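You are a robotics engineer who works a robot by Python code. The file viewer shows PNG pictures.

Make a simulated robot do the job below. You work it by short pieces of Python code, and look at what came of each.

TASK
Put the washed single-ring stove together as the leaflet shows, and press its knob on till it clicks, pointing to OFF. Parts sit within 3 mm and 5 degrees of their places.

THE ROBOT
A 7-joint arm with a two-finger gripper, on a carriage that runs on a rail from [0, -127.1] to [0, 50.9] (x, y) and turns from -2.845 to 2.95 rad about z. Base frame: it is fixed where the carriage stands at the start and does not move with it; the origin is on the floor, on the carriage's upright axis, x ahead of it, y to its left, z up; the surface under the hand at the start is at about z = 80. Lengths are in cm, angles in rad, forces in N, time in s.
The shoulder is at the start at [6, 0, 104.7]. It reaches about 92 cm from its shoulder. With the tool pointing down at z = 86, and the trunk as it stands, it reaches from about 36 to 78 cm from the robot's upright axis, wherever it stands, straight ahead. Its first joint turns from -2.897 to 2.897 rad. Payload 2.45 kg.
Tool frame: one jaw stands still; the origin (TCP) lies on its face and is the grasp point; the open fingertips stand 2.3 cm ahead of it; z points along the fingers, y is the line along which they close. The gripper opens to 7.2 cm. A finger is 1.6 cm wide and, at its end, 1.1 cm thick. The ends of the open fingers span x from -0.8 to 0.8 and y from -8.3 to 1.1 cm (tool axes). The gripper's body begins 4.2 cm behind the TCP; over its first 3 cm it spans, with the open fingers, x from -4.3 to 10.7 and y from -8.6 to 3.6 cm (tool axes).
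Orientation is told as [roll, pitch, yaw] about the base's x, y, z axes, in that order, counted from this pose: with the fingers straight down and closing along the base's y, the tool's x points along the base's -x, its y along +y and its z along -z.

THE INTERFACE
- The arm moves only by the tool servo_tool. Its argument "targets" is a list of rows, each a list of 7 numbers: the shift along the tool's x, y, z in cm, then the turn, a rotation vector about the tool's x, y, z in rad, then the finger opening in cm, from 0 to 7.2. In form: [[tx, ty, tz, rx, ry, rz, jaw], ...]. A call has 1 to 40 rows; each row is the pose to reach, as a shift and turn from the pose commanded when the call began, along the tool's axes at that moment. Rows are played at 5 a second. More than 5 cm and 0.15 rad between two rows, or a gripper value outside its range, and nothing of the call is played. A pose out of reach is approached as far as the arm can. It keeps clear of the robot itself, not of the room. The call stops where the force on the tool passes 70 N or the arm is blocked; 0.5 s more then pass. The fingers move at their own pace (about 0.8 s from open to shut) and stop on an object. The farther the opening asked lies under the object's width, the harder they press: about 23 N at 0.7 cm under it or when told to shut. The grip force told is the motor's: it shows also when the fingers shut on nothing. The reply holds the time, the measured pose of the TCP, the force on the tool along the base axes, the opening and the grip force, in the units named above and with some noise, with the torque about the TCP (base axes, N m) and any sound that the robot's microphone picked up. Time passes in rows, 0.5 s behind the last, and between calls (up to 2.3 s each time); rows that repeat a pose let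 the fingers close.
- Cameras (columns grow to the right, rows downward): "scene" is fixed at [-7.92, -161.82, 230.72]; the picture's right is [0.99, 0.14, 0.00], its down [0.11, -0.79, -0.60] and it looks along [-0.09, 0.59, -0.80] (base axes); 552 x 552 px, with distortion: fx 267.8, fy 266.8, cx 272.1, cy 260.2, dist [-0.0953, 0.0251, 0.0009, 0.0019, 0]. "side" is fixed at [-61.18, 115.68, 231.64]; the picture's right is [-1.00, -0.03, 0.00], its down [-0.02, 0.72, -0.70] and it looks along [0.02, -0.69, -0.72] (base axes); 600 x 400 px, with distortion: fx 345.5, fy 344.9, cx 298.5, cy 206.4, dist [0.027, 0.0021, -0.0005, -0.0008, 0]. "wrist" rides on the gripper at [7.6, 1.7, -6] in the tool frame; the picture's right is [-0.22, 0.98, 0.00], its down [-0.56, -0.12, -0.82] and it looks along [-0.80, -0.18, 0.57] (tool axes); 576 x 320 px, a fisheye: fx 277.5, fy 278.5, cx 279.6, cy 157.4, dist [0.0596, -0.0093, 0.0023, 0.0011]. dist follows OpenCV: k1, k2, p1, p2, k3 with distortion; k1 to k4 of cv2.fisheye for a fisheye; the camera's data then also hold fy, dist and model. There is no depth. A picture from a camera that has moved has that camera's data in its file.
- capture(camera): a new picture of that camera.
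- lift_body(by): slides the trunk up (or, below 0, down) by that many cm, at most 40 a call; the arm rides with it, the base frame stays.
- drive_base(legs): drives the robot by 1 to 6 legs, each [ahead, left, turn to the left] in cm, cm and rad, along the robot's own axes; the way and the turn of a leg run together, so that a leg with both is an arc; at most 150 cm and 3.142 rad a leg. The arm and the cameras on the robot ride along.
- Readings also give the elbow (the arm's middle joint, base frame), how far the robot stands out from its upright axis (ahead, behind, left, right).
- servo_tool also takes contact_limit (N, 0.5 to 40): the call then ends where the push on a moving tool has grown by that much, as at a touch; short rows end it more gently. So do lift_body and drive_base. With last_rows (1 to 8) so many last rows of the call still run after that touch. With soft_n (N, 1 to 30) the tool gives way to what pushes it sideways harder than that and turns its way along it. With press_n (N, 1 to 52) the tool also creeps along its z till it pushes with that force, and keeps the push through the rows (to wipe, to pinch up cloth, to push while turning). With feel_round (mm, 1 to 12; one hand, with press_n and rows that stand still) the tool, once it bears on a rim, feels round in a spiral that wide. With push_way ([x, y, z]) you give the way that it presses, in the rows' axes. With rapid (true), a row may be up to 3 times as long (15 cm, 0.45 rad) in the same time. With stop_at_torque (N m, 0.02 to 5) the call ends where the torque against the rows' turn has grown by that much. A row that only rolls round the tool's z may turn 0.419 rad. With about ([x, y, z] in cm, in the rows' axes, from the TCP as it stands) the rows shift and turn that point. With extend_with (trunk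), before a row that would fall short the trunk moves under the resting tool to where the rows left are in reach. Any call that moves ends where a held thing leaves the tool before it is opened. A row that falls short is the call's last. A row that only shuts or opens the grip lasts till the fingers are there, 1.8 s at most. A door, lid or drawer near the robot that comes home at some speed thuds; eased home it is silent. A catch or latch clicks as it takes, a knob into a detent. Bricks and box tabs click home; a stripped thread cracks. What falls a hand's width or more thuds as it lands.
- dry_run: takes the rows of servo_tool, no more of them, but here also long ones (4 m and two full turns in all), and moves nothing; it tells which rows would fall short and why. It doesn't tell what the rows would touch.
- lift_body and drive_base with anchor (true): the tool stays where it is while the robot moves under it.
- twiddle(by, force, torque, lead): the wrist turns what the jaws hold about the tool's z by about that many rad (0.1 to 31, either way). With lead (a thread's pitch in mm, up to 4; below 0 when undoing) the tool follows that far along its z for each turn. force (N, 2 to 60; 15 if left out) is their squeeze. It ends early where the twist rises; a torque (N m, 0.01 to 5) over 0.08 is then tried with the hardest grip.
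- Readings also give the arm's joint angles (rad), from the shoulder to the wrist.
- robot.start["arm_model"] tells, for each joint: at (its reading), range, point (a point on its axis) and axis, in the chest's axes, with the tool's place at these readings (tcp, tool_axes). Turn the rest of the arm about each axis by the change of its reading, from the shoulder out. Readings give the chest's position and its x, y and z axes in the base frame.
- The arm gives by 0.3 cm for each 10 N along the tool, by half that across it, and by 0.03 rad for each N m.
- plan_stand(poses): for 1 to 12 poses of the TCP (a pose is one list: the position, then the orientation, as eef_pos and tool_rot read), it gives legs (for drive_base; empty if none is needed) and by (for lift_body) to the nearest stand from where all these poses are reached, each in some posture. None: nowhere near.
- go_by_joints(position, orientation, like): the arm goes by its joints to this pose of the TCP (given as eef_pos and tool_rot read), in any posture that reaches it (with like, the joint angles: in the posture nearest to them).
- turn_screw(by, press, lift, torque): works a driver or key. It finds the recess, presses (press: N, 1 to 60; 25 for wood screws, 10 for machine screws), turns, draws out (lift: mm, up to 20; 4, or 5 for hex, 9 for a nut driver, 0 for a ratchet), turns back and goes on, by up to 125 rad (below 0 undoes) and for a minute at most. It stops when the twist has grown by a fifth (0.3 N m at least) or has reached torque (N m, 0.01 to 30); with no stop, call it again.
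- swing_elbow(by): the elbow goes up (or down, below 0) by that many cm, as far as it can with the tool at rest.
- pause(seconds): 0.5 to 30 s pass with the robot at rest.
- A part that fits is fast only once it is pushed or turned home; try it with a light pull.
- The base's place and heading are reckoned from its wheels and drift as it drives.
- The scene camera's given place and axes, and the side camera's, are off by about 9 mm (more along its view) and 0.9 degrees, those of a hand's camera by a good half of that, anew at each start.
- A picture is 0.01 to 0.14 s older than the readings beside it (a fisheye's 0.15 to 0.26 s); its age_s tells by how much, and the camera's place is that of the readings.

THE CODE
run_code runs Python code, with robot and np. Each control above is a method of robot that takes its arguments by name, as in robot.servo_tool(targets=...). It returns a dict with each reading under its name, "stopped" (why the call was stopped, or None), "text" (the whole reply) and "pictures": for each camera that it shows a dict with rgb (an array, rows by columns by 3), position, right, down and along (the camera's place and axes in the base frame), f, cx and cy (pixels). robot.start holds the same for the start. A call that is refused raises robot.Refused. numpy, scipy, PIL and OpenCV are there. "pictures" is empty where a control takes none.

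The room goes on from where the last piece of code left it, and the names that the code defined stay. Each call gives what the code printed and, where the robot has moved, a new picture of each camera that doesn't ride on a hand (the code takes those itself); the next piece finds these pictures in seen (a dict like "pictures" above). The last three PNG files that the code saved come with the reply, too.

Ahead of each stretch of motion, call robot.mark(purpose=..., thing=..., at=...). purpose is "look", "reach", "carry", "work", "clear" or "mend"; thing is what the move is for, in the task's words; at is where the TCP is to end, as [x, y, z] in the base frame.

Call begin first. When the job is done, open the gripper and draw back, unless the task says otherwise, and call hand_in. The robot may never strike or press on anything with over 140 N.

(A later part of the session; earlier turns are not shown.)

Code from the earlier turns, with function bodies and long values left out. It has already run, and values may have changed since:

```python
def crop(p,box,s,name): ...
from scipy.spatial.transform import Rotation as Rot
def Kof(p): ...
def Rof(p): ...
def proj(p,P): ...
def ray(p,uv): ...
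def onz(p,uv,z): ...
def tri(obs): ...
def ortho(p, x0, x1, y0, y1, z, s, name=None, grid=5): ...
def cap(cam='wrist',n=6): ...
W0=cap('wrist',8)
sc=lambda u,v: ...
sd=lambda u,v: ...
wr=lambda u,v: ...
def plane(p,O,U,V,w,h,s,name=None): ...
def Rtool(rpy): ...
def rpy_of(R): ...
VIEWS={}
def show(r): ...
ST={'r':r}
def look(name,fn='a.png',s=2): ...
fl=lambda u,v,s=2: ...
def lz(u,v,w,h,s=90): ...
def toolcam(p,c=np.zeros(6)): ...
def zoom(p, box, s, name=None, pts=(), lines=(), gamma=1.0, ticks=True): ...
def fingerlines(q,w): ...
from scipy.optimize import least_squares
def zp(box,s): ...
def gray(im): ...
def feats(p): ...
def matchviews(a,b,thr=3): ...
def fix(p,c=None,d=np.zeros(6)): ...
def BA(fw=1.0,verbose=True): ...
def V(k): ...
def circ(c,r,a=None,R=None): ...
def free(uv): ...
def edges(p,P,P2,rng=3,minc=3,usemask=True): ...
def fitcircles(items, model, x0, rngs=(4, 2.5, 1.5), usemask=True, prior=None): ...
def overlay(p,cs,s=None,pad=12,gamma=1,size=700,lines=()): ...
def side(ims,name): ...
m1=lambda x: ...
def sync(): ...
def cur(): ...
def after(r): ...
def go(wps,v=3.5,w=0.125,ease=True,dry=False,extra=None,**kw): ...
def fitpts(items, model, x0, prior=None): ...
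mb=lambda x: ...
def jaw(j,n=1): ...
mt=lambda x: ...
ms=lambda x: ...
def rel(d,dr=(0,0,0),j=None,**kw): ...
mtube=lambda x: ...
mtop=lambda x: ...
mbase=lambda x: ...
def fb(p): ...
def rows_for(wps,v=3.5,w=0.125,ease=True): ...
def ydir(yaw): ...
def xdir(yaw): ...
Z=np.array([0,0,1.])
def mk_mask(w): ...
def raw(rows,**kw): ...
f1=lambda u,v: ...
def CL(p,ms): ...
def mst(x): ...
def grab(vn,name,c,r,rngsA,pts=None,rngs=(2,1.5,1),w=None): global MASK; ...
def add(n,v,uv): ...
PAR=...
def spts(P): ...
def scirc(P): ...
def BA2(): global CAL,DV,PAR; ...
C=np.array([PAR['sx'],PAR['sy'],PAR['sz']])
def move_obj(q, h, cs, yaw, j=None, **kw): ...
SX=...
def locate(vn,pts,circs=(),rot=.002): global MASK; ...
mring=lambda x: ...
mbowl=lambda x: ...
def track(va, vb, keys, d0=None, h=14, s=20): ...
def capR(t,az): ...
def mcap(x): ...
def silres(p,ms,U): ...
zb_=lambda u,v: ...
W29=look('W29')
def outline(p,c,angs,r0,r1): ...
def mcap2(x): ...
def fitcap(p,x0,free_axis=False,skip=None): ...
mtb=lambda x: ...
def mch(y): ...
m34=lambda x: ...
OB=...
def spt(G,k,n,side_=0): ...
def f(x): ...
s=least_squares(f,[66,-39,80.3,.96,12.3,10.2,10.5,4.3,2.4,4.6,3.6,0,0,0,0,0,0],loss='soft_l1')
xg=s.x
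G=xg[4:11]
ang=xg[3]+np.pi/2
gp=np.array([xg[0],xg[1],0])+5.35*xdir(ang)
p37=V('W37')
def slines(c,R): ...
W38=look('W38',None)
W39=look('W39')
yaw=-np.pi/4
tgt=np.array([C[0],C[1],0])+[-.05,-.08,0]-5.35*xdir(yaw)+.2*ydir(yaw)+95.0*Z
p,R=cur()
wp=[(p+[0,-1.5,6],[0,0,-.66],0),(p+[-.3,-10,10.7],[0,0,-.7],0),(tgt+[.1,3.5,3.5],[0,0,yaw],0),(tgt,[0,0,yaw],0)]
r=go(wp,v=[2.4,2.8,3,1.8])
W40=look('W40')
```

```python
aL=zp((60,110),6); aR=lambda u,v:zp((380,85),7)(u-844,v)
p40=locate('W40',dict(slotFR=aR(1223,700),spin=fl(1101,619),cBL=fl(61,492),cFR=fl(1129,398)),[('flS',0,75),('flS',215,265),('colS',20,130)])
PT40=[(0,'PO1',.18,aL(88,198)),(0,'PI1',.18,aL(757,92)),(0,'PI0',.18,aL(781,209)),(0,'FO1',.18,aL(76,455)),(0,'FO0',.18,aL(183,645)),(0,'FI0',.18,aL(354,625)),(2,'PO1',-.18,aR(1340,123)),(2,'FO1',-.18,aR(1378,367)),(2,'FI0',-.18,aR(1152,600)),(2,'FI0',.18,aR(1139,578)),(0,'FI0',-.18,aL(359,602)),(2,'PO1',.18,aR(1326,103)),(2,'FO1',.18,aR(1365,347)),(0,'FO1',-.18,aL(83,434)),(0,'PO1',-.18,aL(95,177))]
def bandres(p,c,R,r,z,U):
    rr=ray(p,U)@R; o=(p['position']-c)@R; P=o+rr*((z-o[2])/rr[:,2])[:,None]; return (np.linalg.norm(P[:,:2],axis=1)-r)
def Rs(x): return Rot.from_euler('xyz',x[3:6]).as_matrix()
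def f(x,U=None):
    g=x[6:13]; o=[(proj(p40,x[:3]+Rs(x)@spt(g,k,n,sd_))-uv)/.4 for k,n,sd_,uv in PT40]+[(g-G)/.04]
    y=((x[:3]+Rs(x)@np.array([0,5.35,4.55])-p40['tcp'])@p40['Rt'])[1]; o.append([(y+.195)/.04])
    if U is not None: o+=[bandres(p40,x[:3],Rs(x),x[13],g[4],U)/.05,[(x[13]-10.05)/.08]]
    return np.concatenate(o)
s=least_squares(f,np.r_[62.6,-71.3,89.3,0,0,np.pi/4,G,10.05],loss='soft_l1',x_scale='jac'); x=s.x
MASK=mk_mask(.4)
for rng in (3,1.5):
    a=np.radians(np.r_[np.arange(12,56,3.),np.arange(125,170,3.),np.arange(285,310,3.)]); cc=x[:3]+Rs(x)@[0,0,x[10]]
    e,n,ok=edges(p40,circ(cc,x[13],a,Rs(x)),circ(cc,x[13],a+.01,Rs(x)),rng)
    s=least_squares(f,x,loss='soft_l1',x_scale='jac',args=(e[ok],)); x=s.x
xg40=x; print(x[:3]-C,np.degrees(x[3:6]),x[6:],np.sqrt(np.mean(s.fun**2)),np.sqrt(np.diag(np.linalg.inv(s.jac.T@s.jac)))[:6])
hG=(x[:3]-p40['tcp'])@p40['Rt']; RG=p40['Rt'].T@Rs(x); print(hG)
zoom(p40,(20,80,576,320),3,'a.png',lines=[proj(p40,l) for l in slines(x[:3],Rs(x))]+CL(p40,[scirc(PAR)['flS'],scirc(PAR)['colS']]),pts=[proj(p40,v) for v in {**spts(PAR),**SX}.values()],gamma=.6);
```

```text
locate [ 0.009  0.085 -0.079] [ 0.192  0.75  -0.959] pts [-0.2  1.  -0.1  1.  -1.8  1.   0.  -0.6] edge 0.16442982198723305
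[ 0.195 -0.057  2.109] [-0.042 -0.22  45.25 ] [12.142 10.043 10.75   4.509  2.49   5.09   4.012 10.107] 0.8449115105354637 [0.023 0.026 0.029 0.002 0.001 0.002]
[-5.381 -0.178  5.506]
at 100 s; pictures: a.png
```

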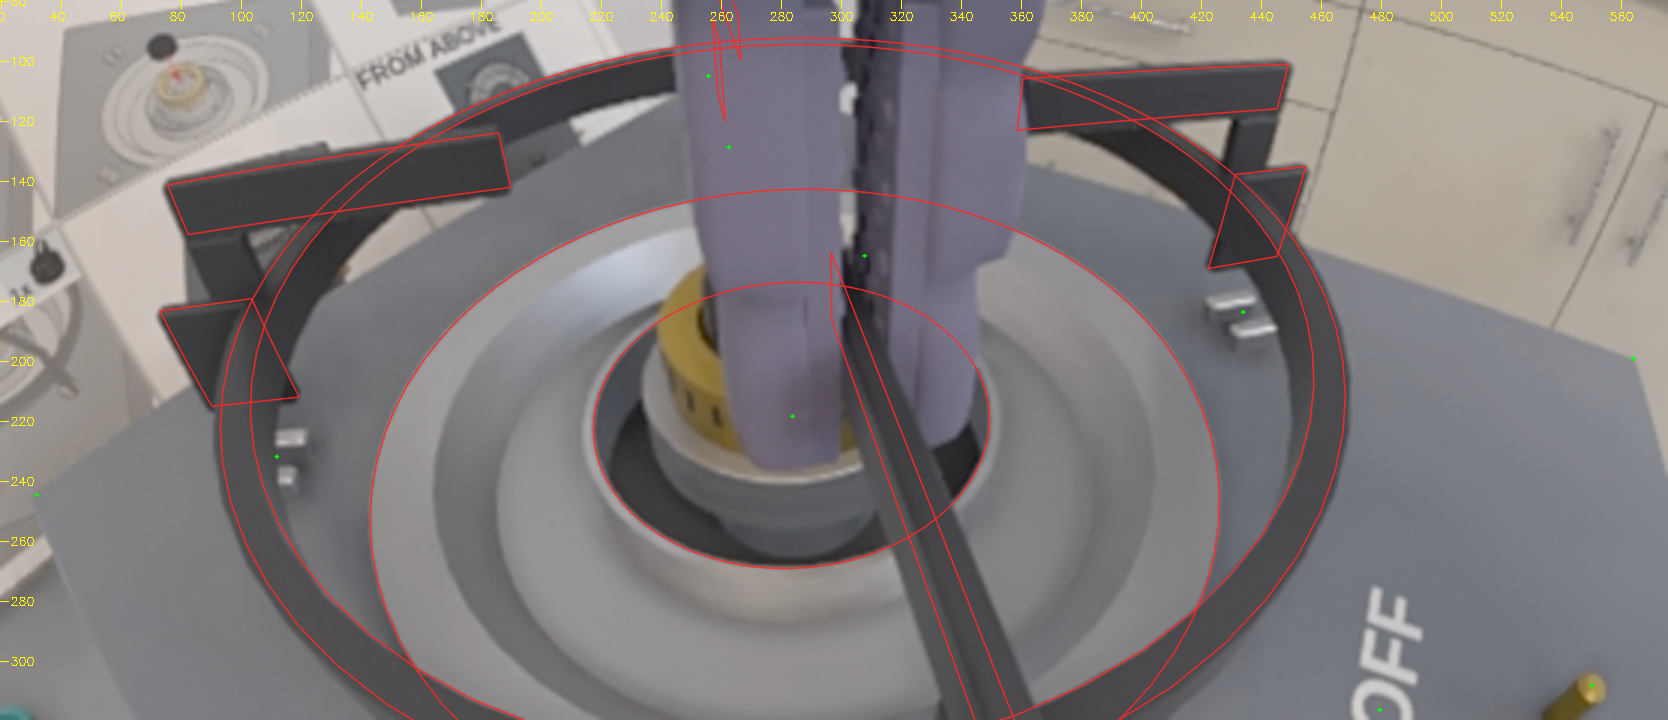

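```python
Rn=Rot.from_rotvec([0,0,np.pi/4]).as_matrix()@RG.T
r=move_obj(p40,hG,[C+1.5*Z,C+.95*Z],Rn,v=.5,contact_limit=4)
W41=look('W41',None)
p41=locate('W41',track('W40','W41',['spin','O','cBL','cFR']),[('flS',0,75),('flS',215,265),('colS',20,130)])
d=p41['tcp']+p41['Rt']@hG-C; print(d,np.degrees(Rot.from_matrix(p41['Rt']@RG).as_euler('xyz')))
zoom(p41,(20,80,576,320),3,'b.png',lines=[proj(p41,l) for l in slines(C+d,p41['Rt']@RG)]+CL(p41,[scirc(PAR)['flS'],scirc(PAR)['colS']]),pts=[proj(p41,v) for v in {**spts(PAR),**SX}.values()],gamma=.6)
assert np.abs(d[:2]).max()<.25 and not r['stopped']
e=-np.r_[d[:2],0]@p41['Rt']
raw([[e[0],e[1],z,0,0,0,0] for z in np.r_[.03,np.arange(.2,1.5,.18)]],contact_limit=5)
after(robot.pause(seconds=.5))
W42=look('W42')
p42=locate('W42',track('W41','W42',['spin','O','cBL']),[('flS',0,75),('flS',215,265),('colS',20,130)])
d=p42['tcp']+p42['Rt']@hG-C; print(d,np.degrees(Rot.from_matrix(p42['Rt']@RG).as_euler('xyz')))
side([zoom(W42,(60,150,160,250),8,gamma=.55),zoom(W42,(390,110,490,210),8,gamma=.55)],'c.png')
```

```text
{'stopped': None, 'time_s': 101.0, 'eef_pos': [58.89, -67.15, 93.77], 'tool_rot': [-0.002, -0.005, -0.79], 'ft_force': [-0.1, 0.8, -3.5], 'moment': [0.1, 0.16, -0.01], 'width': 0.39, 'grasp_force': 20.8, 'joint angles': [-0.028, 0.716, -0.288, 1.709, 0.04, 0.878, 0.164]}
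  > joints allow a turn about the tool's z of: [4.538, -4.014]
  pose [ 58.832 -67.197  93.714] [-0.001 -0.004 -0.791]
lost spin 0.52249485
lost O 0.76210827
locate [-0.045  0.051  0.032] [ 1.195 -0.45  -4.035] pts [ 1.2  3.1 -1.3  0.1] edge 0.19346070369975554
[-0.048  0.054  1.01 ] [-0.188 -0.043 44.548]
{'stopped': "stopped in row 8: the force on the tool changed by as much as was asked; the commanded pose now lies on the row's line, as far along as the tool got", 'time_s': 103.1, 'eef_pos': [58.73, -67.24, 92.98], 'tool_rot': [0.0, -0.009, -0.791], 'ft_force': [-1.0, -0.7, -3.2], 'moment': [0.13, 0.11, 0.02], 'width': 0.39, 'grasp_force': 21.7, 'joint angles': [-0.024, 0.726, -0.284, 1.712, 0.049, 0.857, 0.166]}
  > joints allow a turn about the tool's z of: [4.538, -4.014]
  > stopped in row 8: the force on the tool changed by as much as was asked; the commanded pose now lies on the row's line, as far along as the tool got
  pose [ 58.875 -67.373  92.926] [-0.002 -0.006 -0.792]
{'stopped': None, 'time_s': 103.6, 'eef_pos': [58.73, -67.24, 92.99], 'tool_rot': [-0.003, -0.005, -0.79], 'ft_force': [-0.2, 0.1, -3.6], 'moment': [0.12, 0.1, 0.0], 'width': 0.39, 'grasp_force': 21.0, 'joint angles': [-0.024, 0.726, -0.284, 1.712, 0.049, 0.859, 0.166]}
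  > mean force: [-0.09, -0.15, -2.49]
  pose [ 58.883 -67.373  92.925] [-0.002 -0.006 -0.792]
lost spin 0.5666528
locate [-0.103  0.172 -0.001] [ 2.373 -1.527 -1.36 ] pts [-0.2 -0.2  0.8  2.5] edge 0.11717482287245927
[-0.044  0.001  0.194] [-0.256 -0.077 44.615]
at 104 s; pictures: scene, side, b.png, a.png, c.png
```

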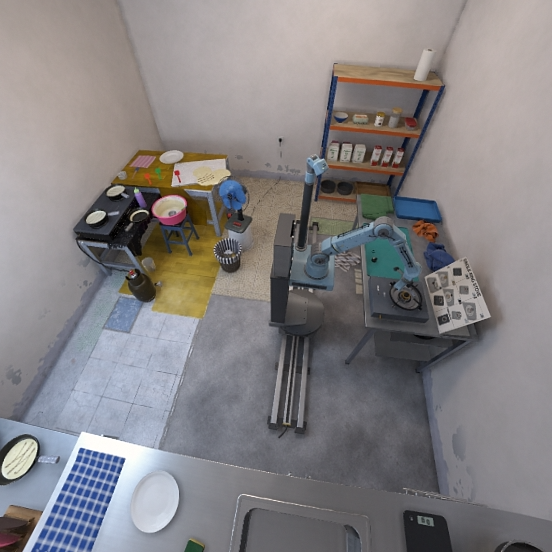

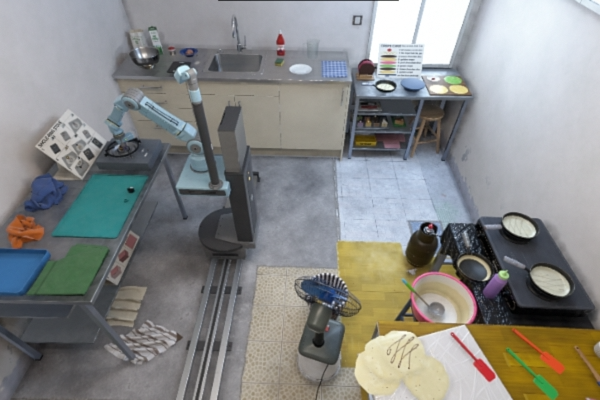

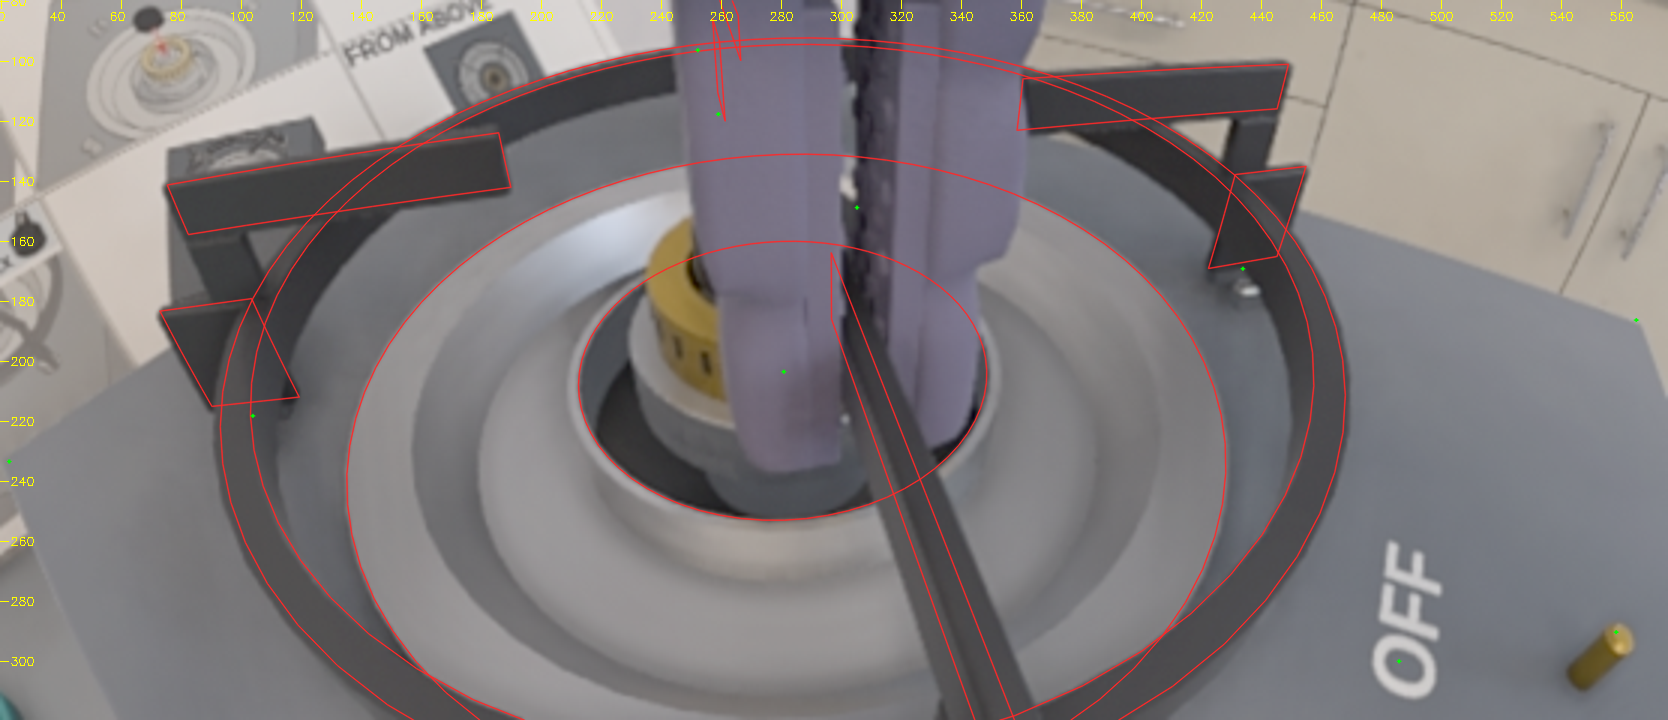

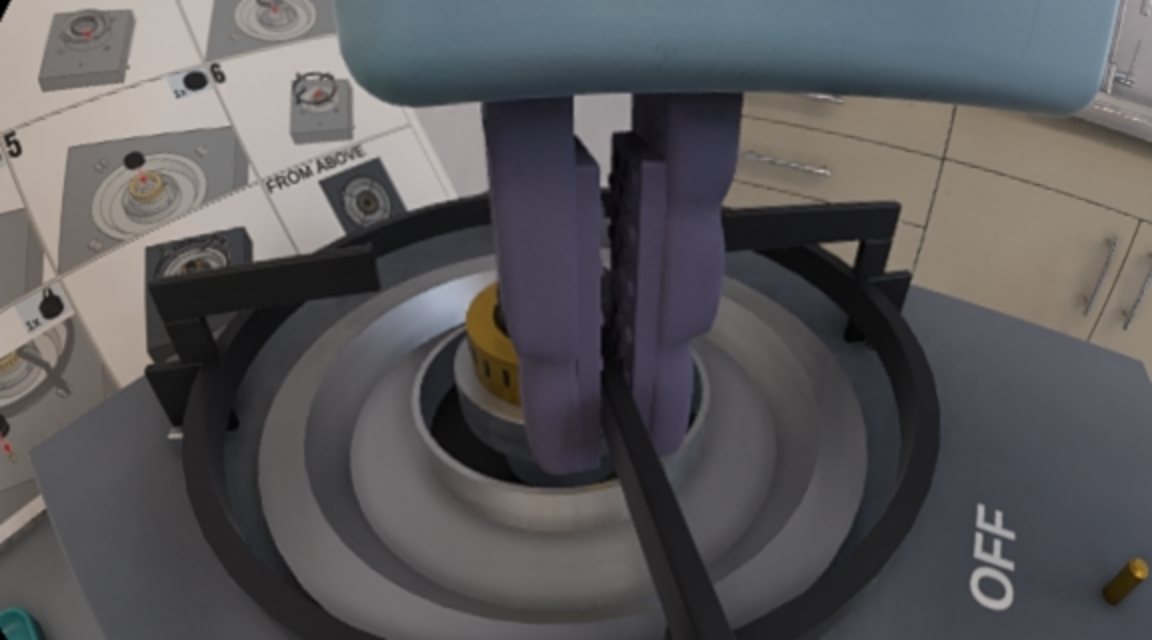

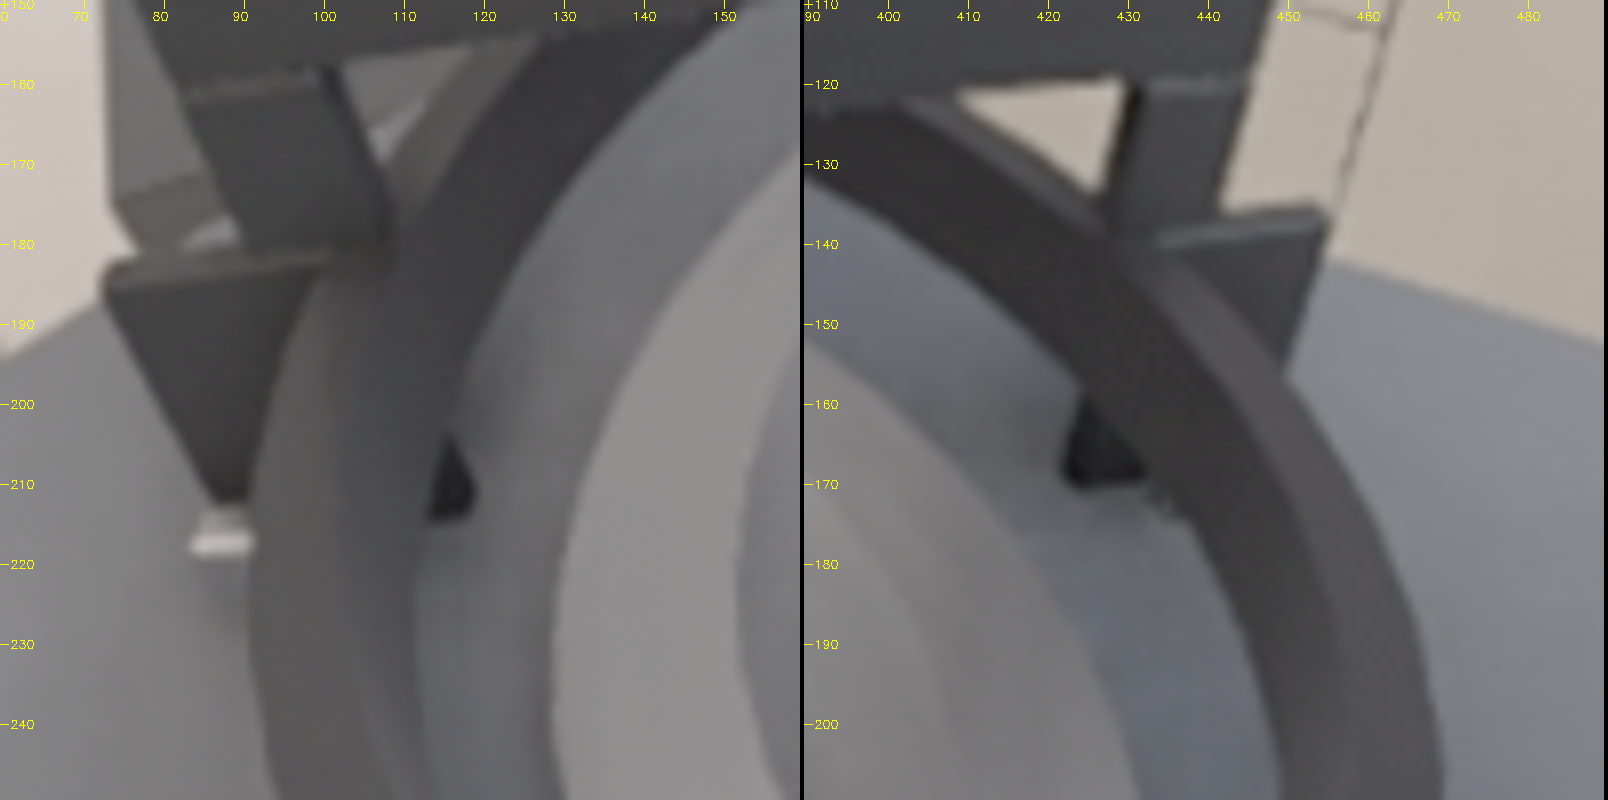

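```python
side([zoom(W29,(200,245,280,320),10,gamma=.5),zoom(W0,(370,285,412,320),18,gamma=.5)],'a.png')
def around(vn,X,h,s,gamma=.7):
    uv=proj(V(vn),X); u,v=int(575-uv[0]),int(319-uv[1]); return zoom(VIEWS[vn],(u-h,v-h,u+h,v+h),s,gamma=gamma)
Xs=spts(PAR)['spin']
side([around(v,Xs-.5*Z,18,11) for v in ['W42','W2','W24','W29']],'b.png')
side([around(v,[47.6,-38.8,81.8],28,8,.45) for v in ['W14','W30','W32']],'c.png')
```

```text
at 104 s; pictures: a.png, b.png, c.png
```

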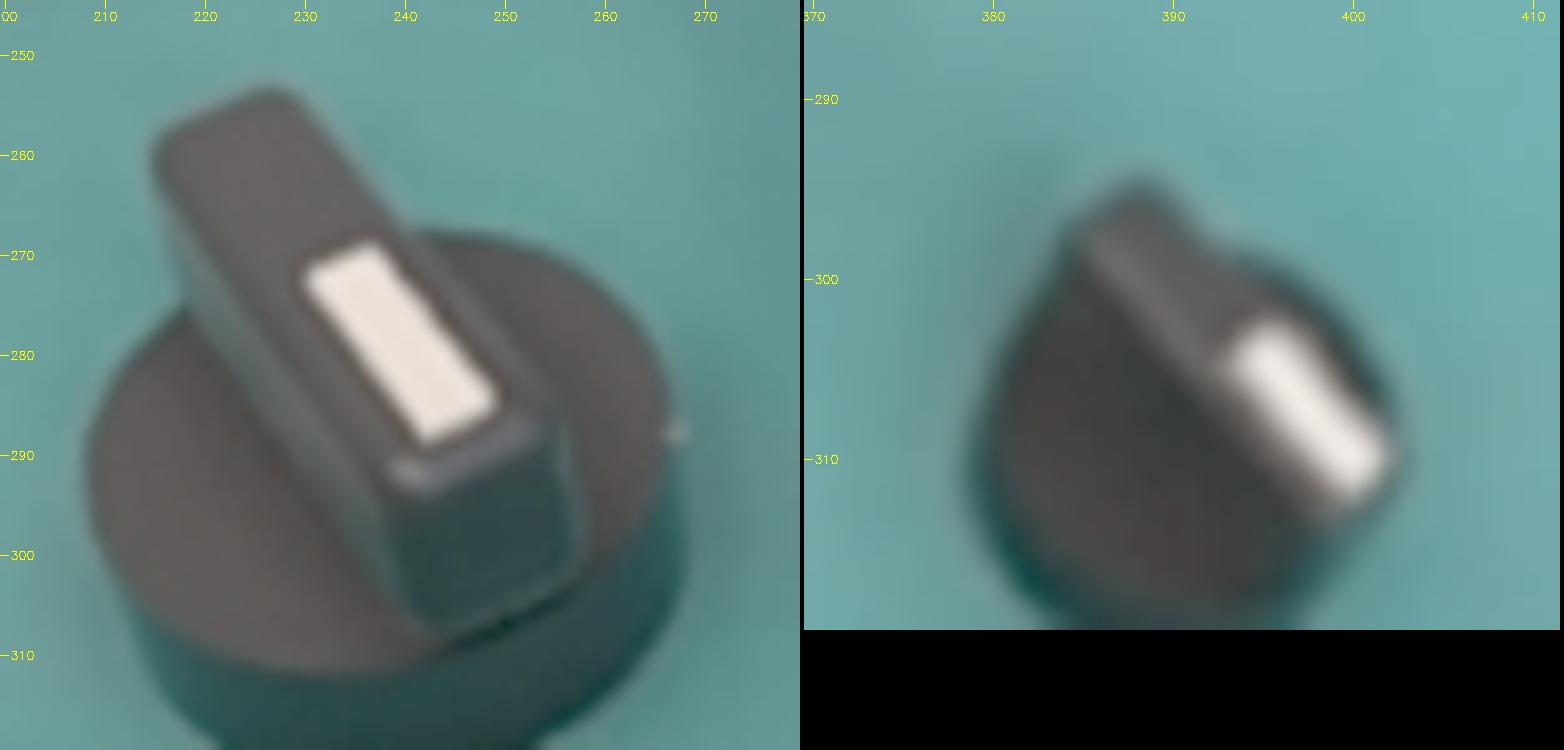

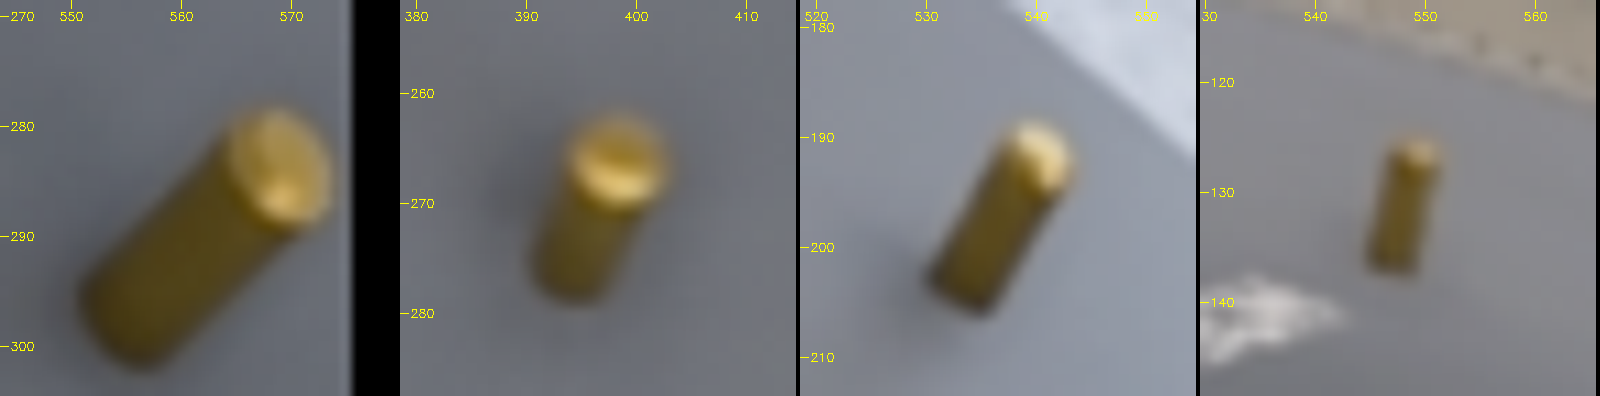

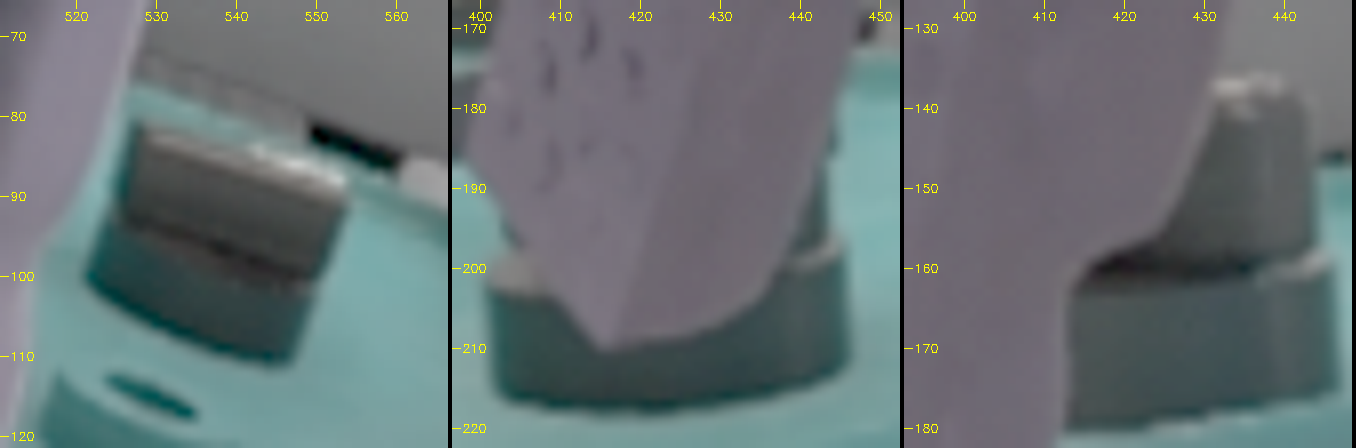

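```python
ak=zp((200,245),10); p29=V('W29')
mk=lambda x:[(x[:3],x[3]),(x[:3]-x[4]*Z,x[3])]
xk=fitpts([(p29,0,[ak(*a) for a in [(83,470),(120,362),(170,315),(450,229),(580,268),(660,365),(640,540),(340,677),(200,655)]]),(p29,1,[ak(*a) for a in [(150,680),(215,745),(560,733),(670,620)]])],mk,[47.6,-38.8,81.8,1.9,1.5],prior=lambda x:[(x[2]-x[4]-80.3)*100])
M=tri([(p29,ak(401,342)),(V('W0'),f1(397.6,307.1))]); print(M)
W=onz(p29,[ak(302,268),ak(374,240),ak(500,405),ak(424,447)],83.55); dv=(W[2]+W[3]-W[0]-W[1])/2; ka=np.arctan2(dv[1],dv[0]); print(W,np.degrees(ka))
yaw=ka; kc=np.array([xk[0],xk[1],0])
p,R=cur()
wp=[(p+4.2*Z+.5*R[:,1],R,1.6),(p+[-4,9,4.5],[0,0,-1.3],2.4),(kc+1.4*ydir(yaw)+[0,-2,90],[0,0,yaw+.2],2.8),(kc+1.4*ydir(yaw)+86.9*Z,[0,0,yaw],2.8)]
go(wp,v=[2,3.5,3.5,2],dry=True)
```

```text
pts [ 47.8   -38.626  81.379   1.921   1.079] rms 0.24
(array([ 46.913, -38.914,  83.12 ]), [array([-0.3,  0.6]), array([ 0.1, -0.2])])
[[ 47.221 -38.437  83.55 ]
 [ 47.308 -38.882  83.55 ]
 [ 45.804 -39.288  83.55 ]
 [ 45.645 -38.83   83.55 ]] -165.46326645040244
22 every row is in reach
at 104 s; pictures: scene, side
```

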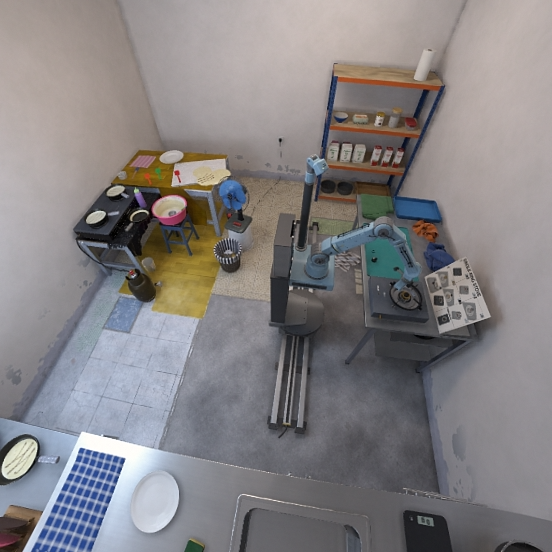

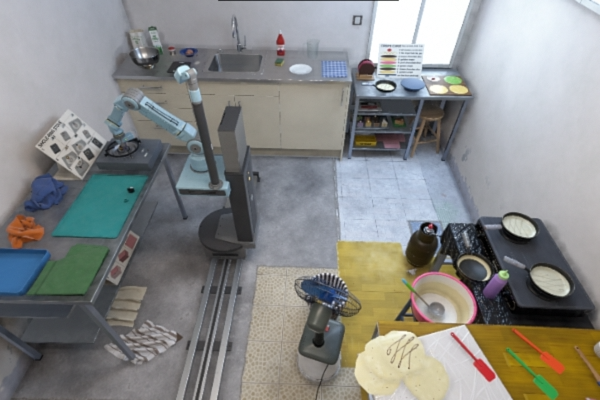

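```python
p,R=cur()
robot.mark(purpose='clear',thing='pan support',at=(p+3.5*Z).tolist())
raw([[0,0,.12,0,0,0,0],[0,0,.15,0,0,0,1.2],[0,.2,.15,0,0,0,1.8],[0,.55,-.2,0,0,0,1.8],[0,.65,-1.5,0,0,0,1.8],[0,.7,-2.9,0,0,0,1.8],[.2,.8,-3.45,0,0,0,1.8],[.2,.8,-3.5,0,0,0,1.8]])
W43=look('W43','b.png')
robot.mark(purpose='reach',thing='knob',at=(kc+.6*ydir(yaw)+83.9*Z).tolist())
p,R=cur()
wp=[(p+[-3.5,9,.3],[0,0,-1.4],2.4),(kc+1.4*ydir(yaw)+[.5,-2.5,90.5],[0,0,yaw+.25],2.8),(kc+1.4*ydir(yaw)+86.6*Z,[0,0,yaw],2.8)]
r=go(wp,v=[3.5,3.5,2],w=.135)
after(robot.pause(seconds=.5))
W44=look('W44'); p44=V('W44')
zoom(W44,(260,170,400,300),7,'c.png',gamma=.5);
```

```text
{'stopped': None, 'time_s': 105.5, 'eef_pos': [59.31, -66.5, 96.45], 'tool_rot': [0.001, -0.009, -0.791], 'ft_force': [-0.4, 1.1, -0.1], 'moment': [-0.03, 0.04, -0.01], 'width': 1.81, 'grasp_force': 0.0, 'joint angles': [-0.047, 0.681, -0.302, 1.676, 0.0, 0.953, 0.169]}
  > joints allow a turn about the tool's z of: [4.538, -3.84]
  pose [ 59.469 -66.587  96.442] [-0.002 -0.008 -0.791]
{'stopped': None, 'time_s': 109.5, 'eef_pos': [47.95, -39.95, 86.78], 'tool_rot': [0.0, -0.004, -2.887], 'ft_force': [0.4, -0.1, -0.1], 'moment': [-0.01, -0.02, 0.03], 'width': 2.82, 'grasp_force': 0.2, 'joint angles': [-0.967, 0.869, -0.773, 2.026, 0.794, 0.798, 2.197]}
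  > joints allow a turn about the tool's z of: [2.094, -6.283]
  pose [ 47.922 -39.967  86.663] [-0.002 -0.003 -2.887]
{'stopped': None, 'time_s': 110.0, 'eef_pos': [47.94, -39.94, 86.78], 'tool_rot': [-0.001, -0.004, -2.885], 'ft_force': [0.1, 0.2, 0.4], 'moment': [0.0, 0.01, 0.02], 'width': 2.82, 'grasp_force': 0.0, 'joint angles': [-0.967, 0.869, -0.771, 2.028, 0.794, 0.798, 2.196]}
  > mean force: [-0.54, 0.12, 0.49]
  pose [ 47.811 -39.868  86.879] [-0.003 -0.004 -2.884]
at 110 s; pictures: scene, side, b.png, a.png, c.png
```

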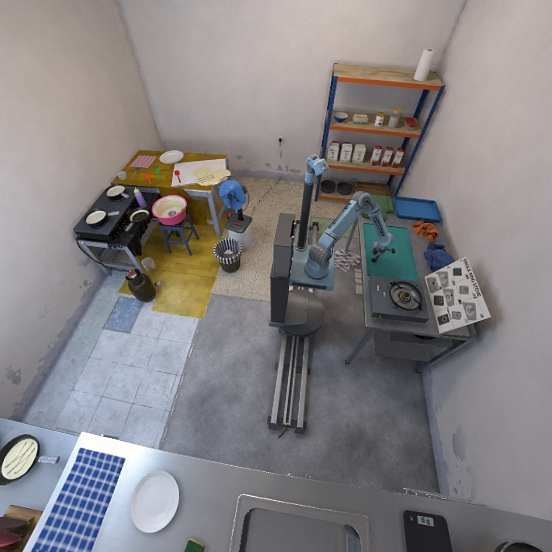

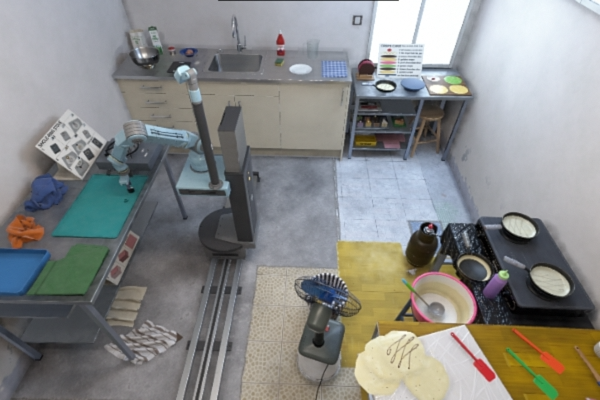

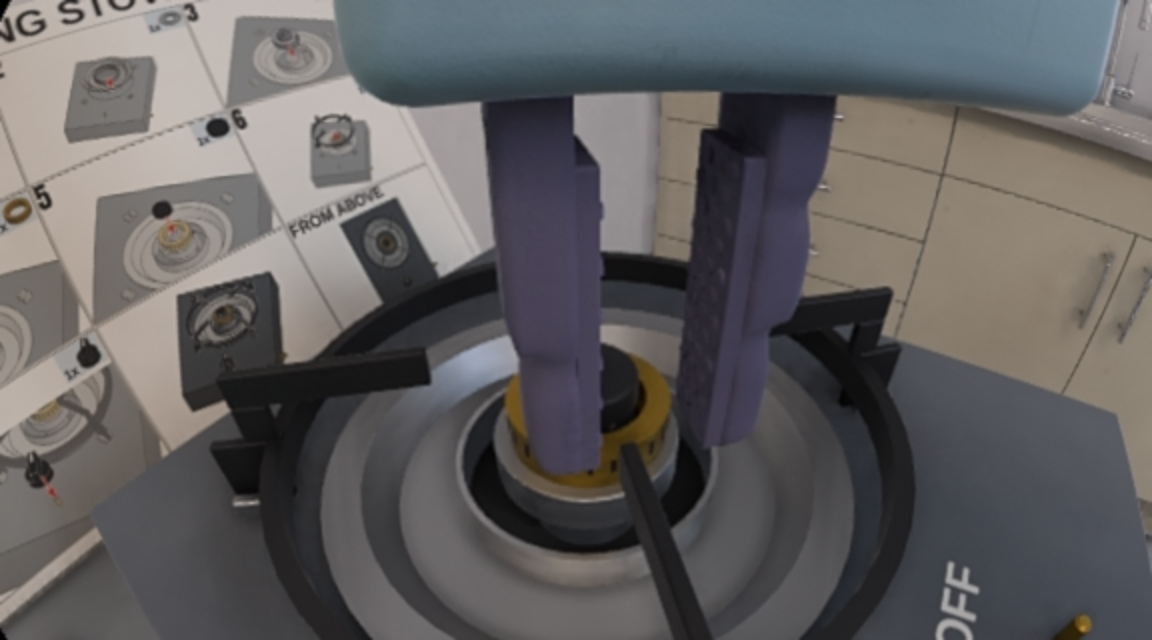

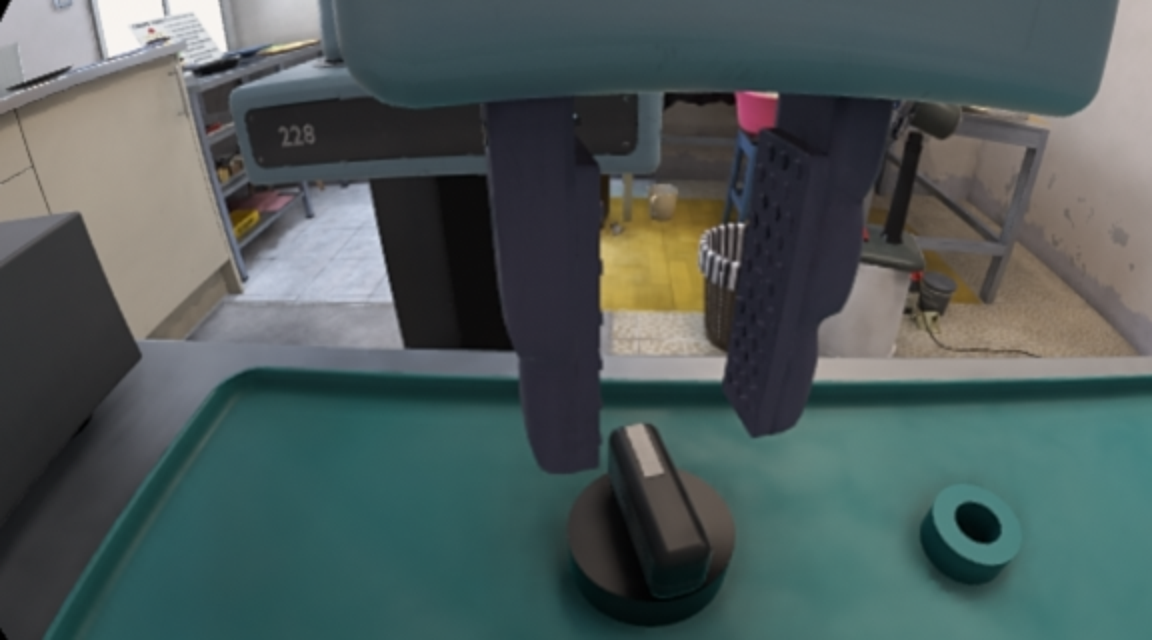

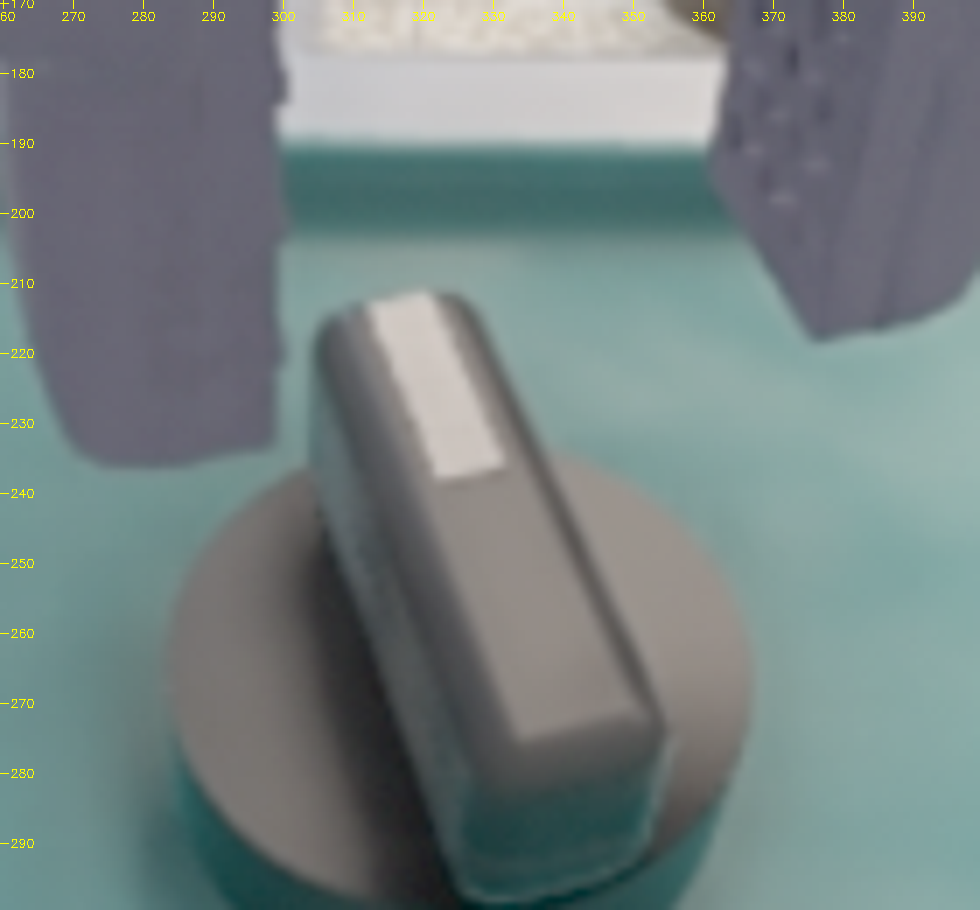

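```python
a44=zp((260,170),7); MASK=mk_mask(2.8)
xk44=fitpts([(p44,0,[a44(*a) for a in [(300,467),(200,560),(165,690),(230,830),(380,905),(570,452),(700,550),(753,680),(700,800)]]),(p44,1,[fl(*a) for a in [(590,600),(650,625),(700,611)]])],mk,xk,prior=lambda x:[(x[3]-1.9)*100])
xk2=fitcircles([(p44,0,(60,140)),(p44,0,(205,290)),(p44,1,(-60,40)),(p29,0,(70,130)),(p29,0,(-90,-10)),(p29,1,(115,150)),(p29,1,(215,250))],mk,xk44,rngs=(3,2,1))
xk44=fitcircles([(p44,0,(60,140)),(p44,0,(205,290)),(p44,1,(-60,40))],mk,xk44,rngs=(2,1),prior=lambda x:[(x[3]-1.9)*1000])
Wm=[a44(368,303),a44(430,290),a44(507,466),a44(436,481)]
M=tri([(p29,ak(401,342)),(p44,np.mean(Wm,0))]); print(M)
W=onz(p44,Wm,M[0][2]); dv=(W[0]+W[1]-W[2]-W[3])/2; ka=np.arctan2(dv[1],dv[0]); print(W,np.degrees(ka))
E=onz(p44,[a44(517,742),a44(637,710)],M[0][2]-.03); dv=(W[0]+W[1]-E[0]-E[1])/2; ka2=np.arctan2(dv[1],dv[0]); print(np.degrees(ka2),(W[0]+W[1]+E[0]+E[1])/4)
print((xk44[:3]-p44['tcp'])@p44['Rt'])
side([overlay(p44,mk(xk44),size=700,gamma=.5),overlay(p29,mk(xk2),size=700,gamma=.5)],'a.png')
```

```text
pts [ 47.717 -38.593  81.596   1.9     1.097] rms 0.69
fit [ 47.689 -38.575  81.56    1.917   1.193] n 91 med 0.13
fit [ 47.749 -38.58   81.648   1.9     1.192] n 60 med 0.11
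(array([ 46.813, -38.849,  83.186]), [array([ 0.6, -0.1]), array([0.8, 0. ])])
[[ 46.097 -39.231  83.186]
 [ 45.965 -38.823  83.186]
 [ 47.472 -38.401  83.186]
 [ 47.597 -38.832  83.186]] -164.72265790275856
-164.34002929441286 [ 47.664 -38.569  83.171]
[ 0.291 -1.247  5.232]
at 110 s; pictures: a.png
```

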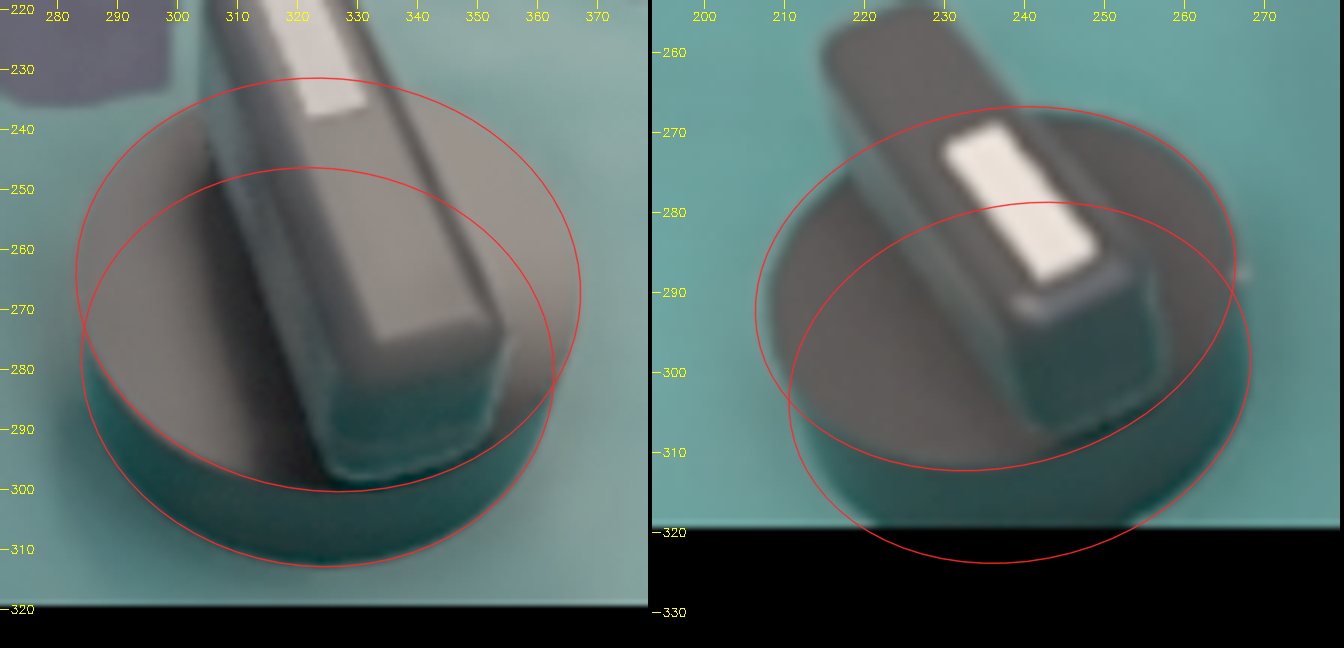

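```python
yaw=np.radians(-164.5); kc=np.array([47.7,-38.58,0])
r=go([(kc+1.15*ydir(yaw)+85.3*Z,[0,0,yaw],2.6),(kc+.75*ydir(yaw)+84.1*Z,[0,0,yaw],2.1)],v=[1.0,.6],contact_limit=4)
jaw(0)
W45=look('W45',None); p45=V('W45'); zoom(W45,(240,130,400,290),6,'b.png',gamma=.5)
print(ST['r']['width'])
assert .8<ST['r']['width']<1.5
Xs=spts(PAR)['spin']; w=ST['r']['width']
tgt=np.array([Xs[0]-.03,Xs[1]+w/2-.1,Xs[2]+3.65+2.6])
robot.mark(purpose='carry',thing='knob',at=(tgt-2.6*Z).tolist())
p,R=cur()
wp=[(p+2.5*Z,R,0),(p+[-.3,-7,10],[0,0,-2.0],0),(tgt+[0,12,1],[0,0,-.9],0),(tgt,[0,0,0],0)]
go(wp,v=[2,3.5,3.5,3],w=.135,dry=True)
```

```text
{'stopped': None, 'time_s': 111.7, 'eef_pos': [47.96, -39.38, 84.06], 'tool_rot': [0.001, 0.005, -2.875], 'ft_force': [-0.3, 0.0, -0.8], 'moment': [-0.02, 0.01, -0.01], 'width': 2.23, 'grasp_force': 0.0, 'joint angles': [-0.944, 0.918, -0.723, 2.018, 0.878, 0.744, 2.162]}
  > joints allow a turn about the tool's z of: [2.094, -6.283]
  pose [ 48.095 -39.348  84.041] [-0.001  0.004 -2.877]
{'stopped': None, 'time_s': 112.5, 'eef_pos': [47.88, -39.37, 84.02], 'tool_rot': [0.001, 0.005, -2.875], 'ft_force': [-0.1, 0.2, -0.1], 'moment': [-0.03, -0.03, 0.0], 'width': 1.07, 'grasp_force': 23.1, 'joint angles': [-0.946, 0.918, -0.721, 2.021, 0.881, 0.74, 2.161]}
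  > mean force: [0.1, -0.03, -0.08]
  > joints allow a turn about the tool's z of: [2.094, -6.283]
  pose [ 47.861 -39.397  84.055] [ 0.001  0.004 -2.875]
1.07
25 every row is in reach
at 113 s; pictures: scene, side, b.png
```

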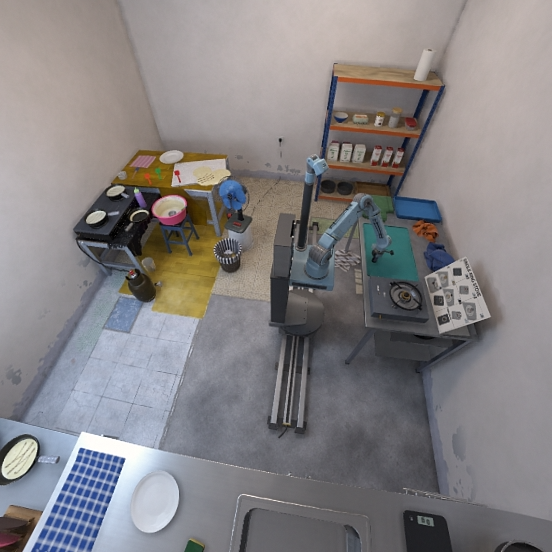

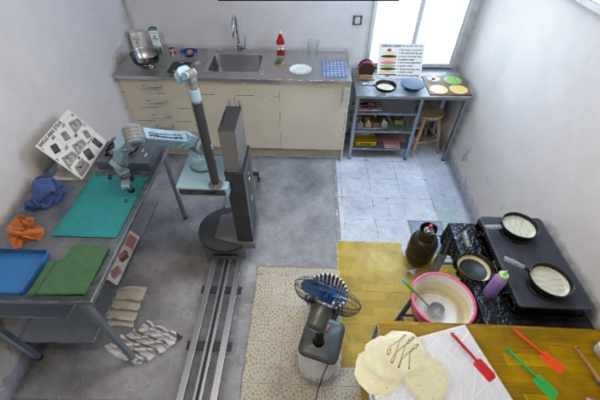

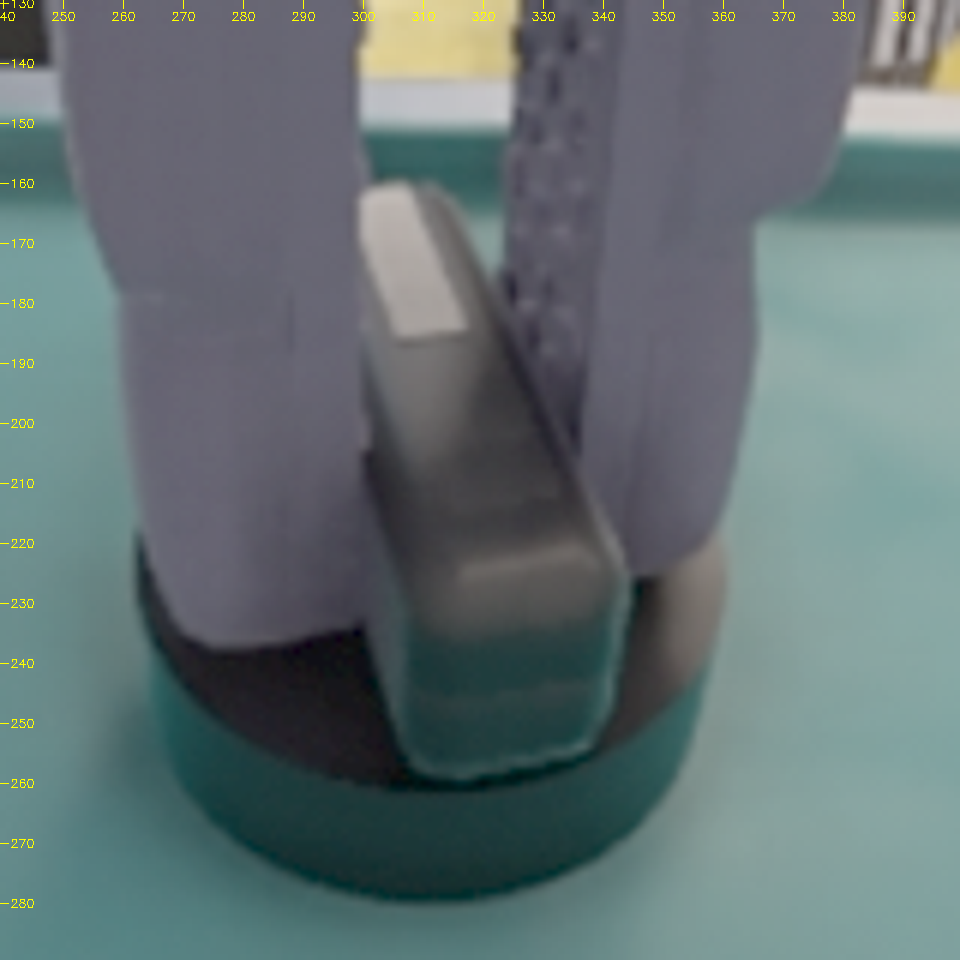

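```python
tgt[2]=Xs[2]+3.65+4.1
wp=[(p+2.5*Z,R,0),(p+[-.3,-7,10],[0,0,-2.0],0),(tgt+[0,12,.5],[0,0,-.9],0),(tgt,[0,0,0],0)]
r=go(wp,v=[2,3.5,3.5,3],w=.135)
after(robot.pause(seconds=.5))
W46=look('W46'); zoom(W46,(240,150,400,320),6,'b.png',gamma=.55);
```

```text
{'stopped': None, 'time_s': 117.9, 'eef_pos': [46.44, -70.83, 96.29], 'tool_rot': [0.003, 0.005, -0.001], 'ft_force': [0.4, 0.3, -0.4], 'moment': [-0.01, 0.03, -0.02], 'width': 1.07, 'grasp_force': 22.7, 'joint angles': [0.213, 0.463, -0.113, 2.096, -0.084, 0.689, -0.574]}
  > joints allow a turn about the tool's z of: [5.76, -3.316]
  pose [ 46.344 -70.802  96.233] [ 0.004  0.005 -0.002]
{'stopped': None, 'time_s': 118.4, 'eef_pos': [46.43, -70.84, 96.28], 'tool_rot': [0.003, 0.005, -0.003], 'ft_force': [-0.7, 0.0, -0.2], 'moment': [-0.02, 0.01, 0.01], 'width': 1.07, 'grasp_force': 22.7, 'joint angles': [0.213, 0.463, -0.113, 2.096, -0.084, 0.689, -0.572]}
  > mean force: [-0.18, 0.3, -0.21]
  pose [ 46.343 -70.81   96.233] [ 0.004  0.005 -0.003]
at 118 s; pictures: scene, side, a.png, b.png
```

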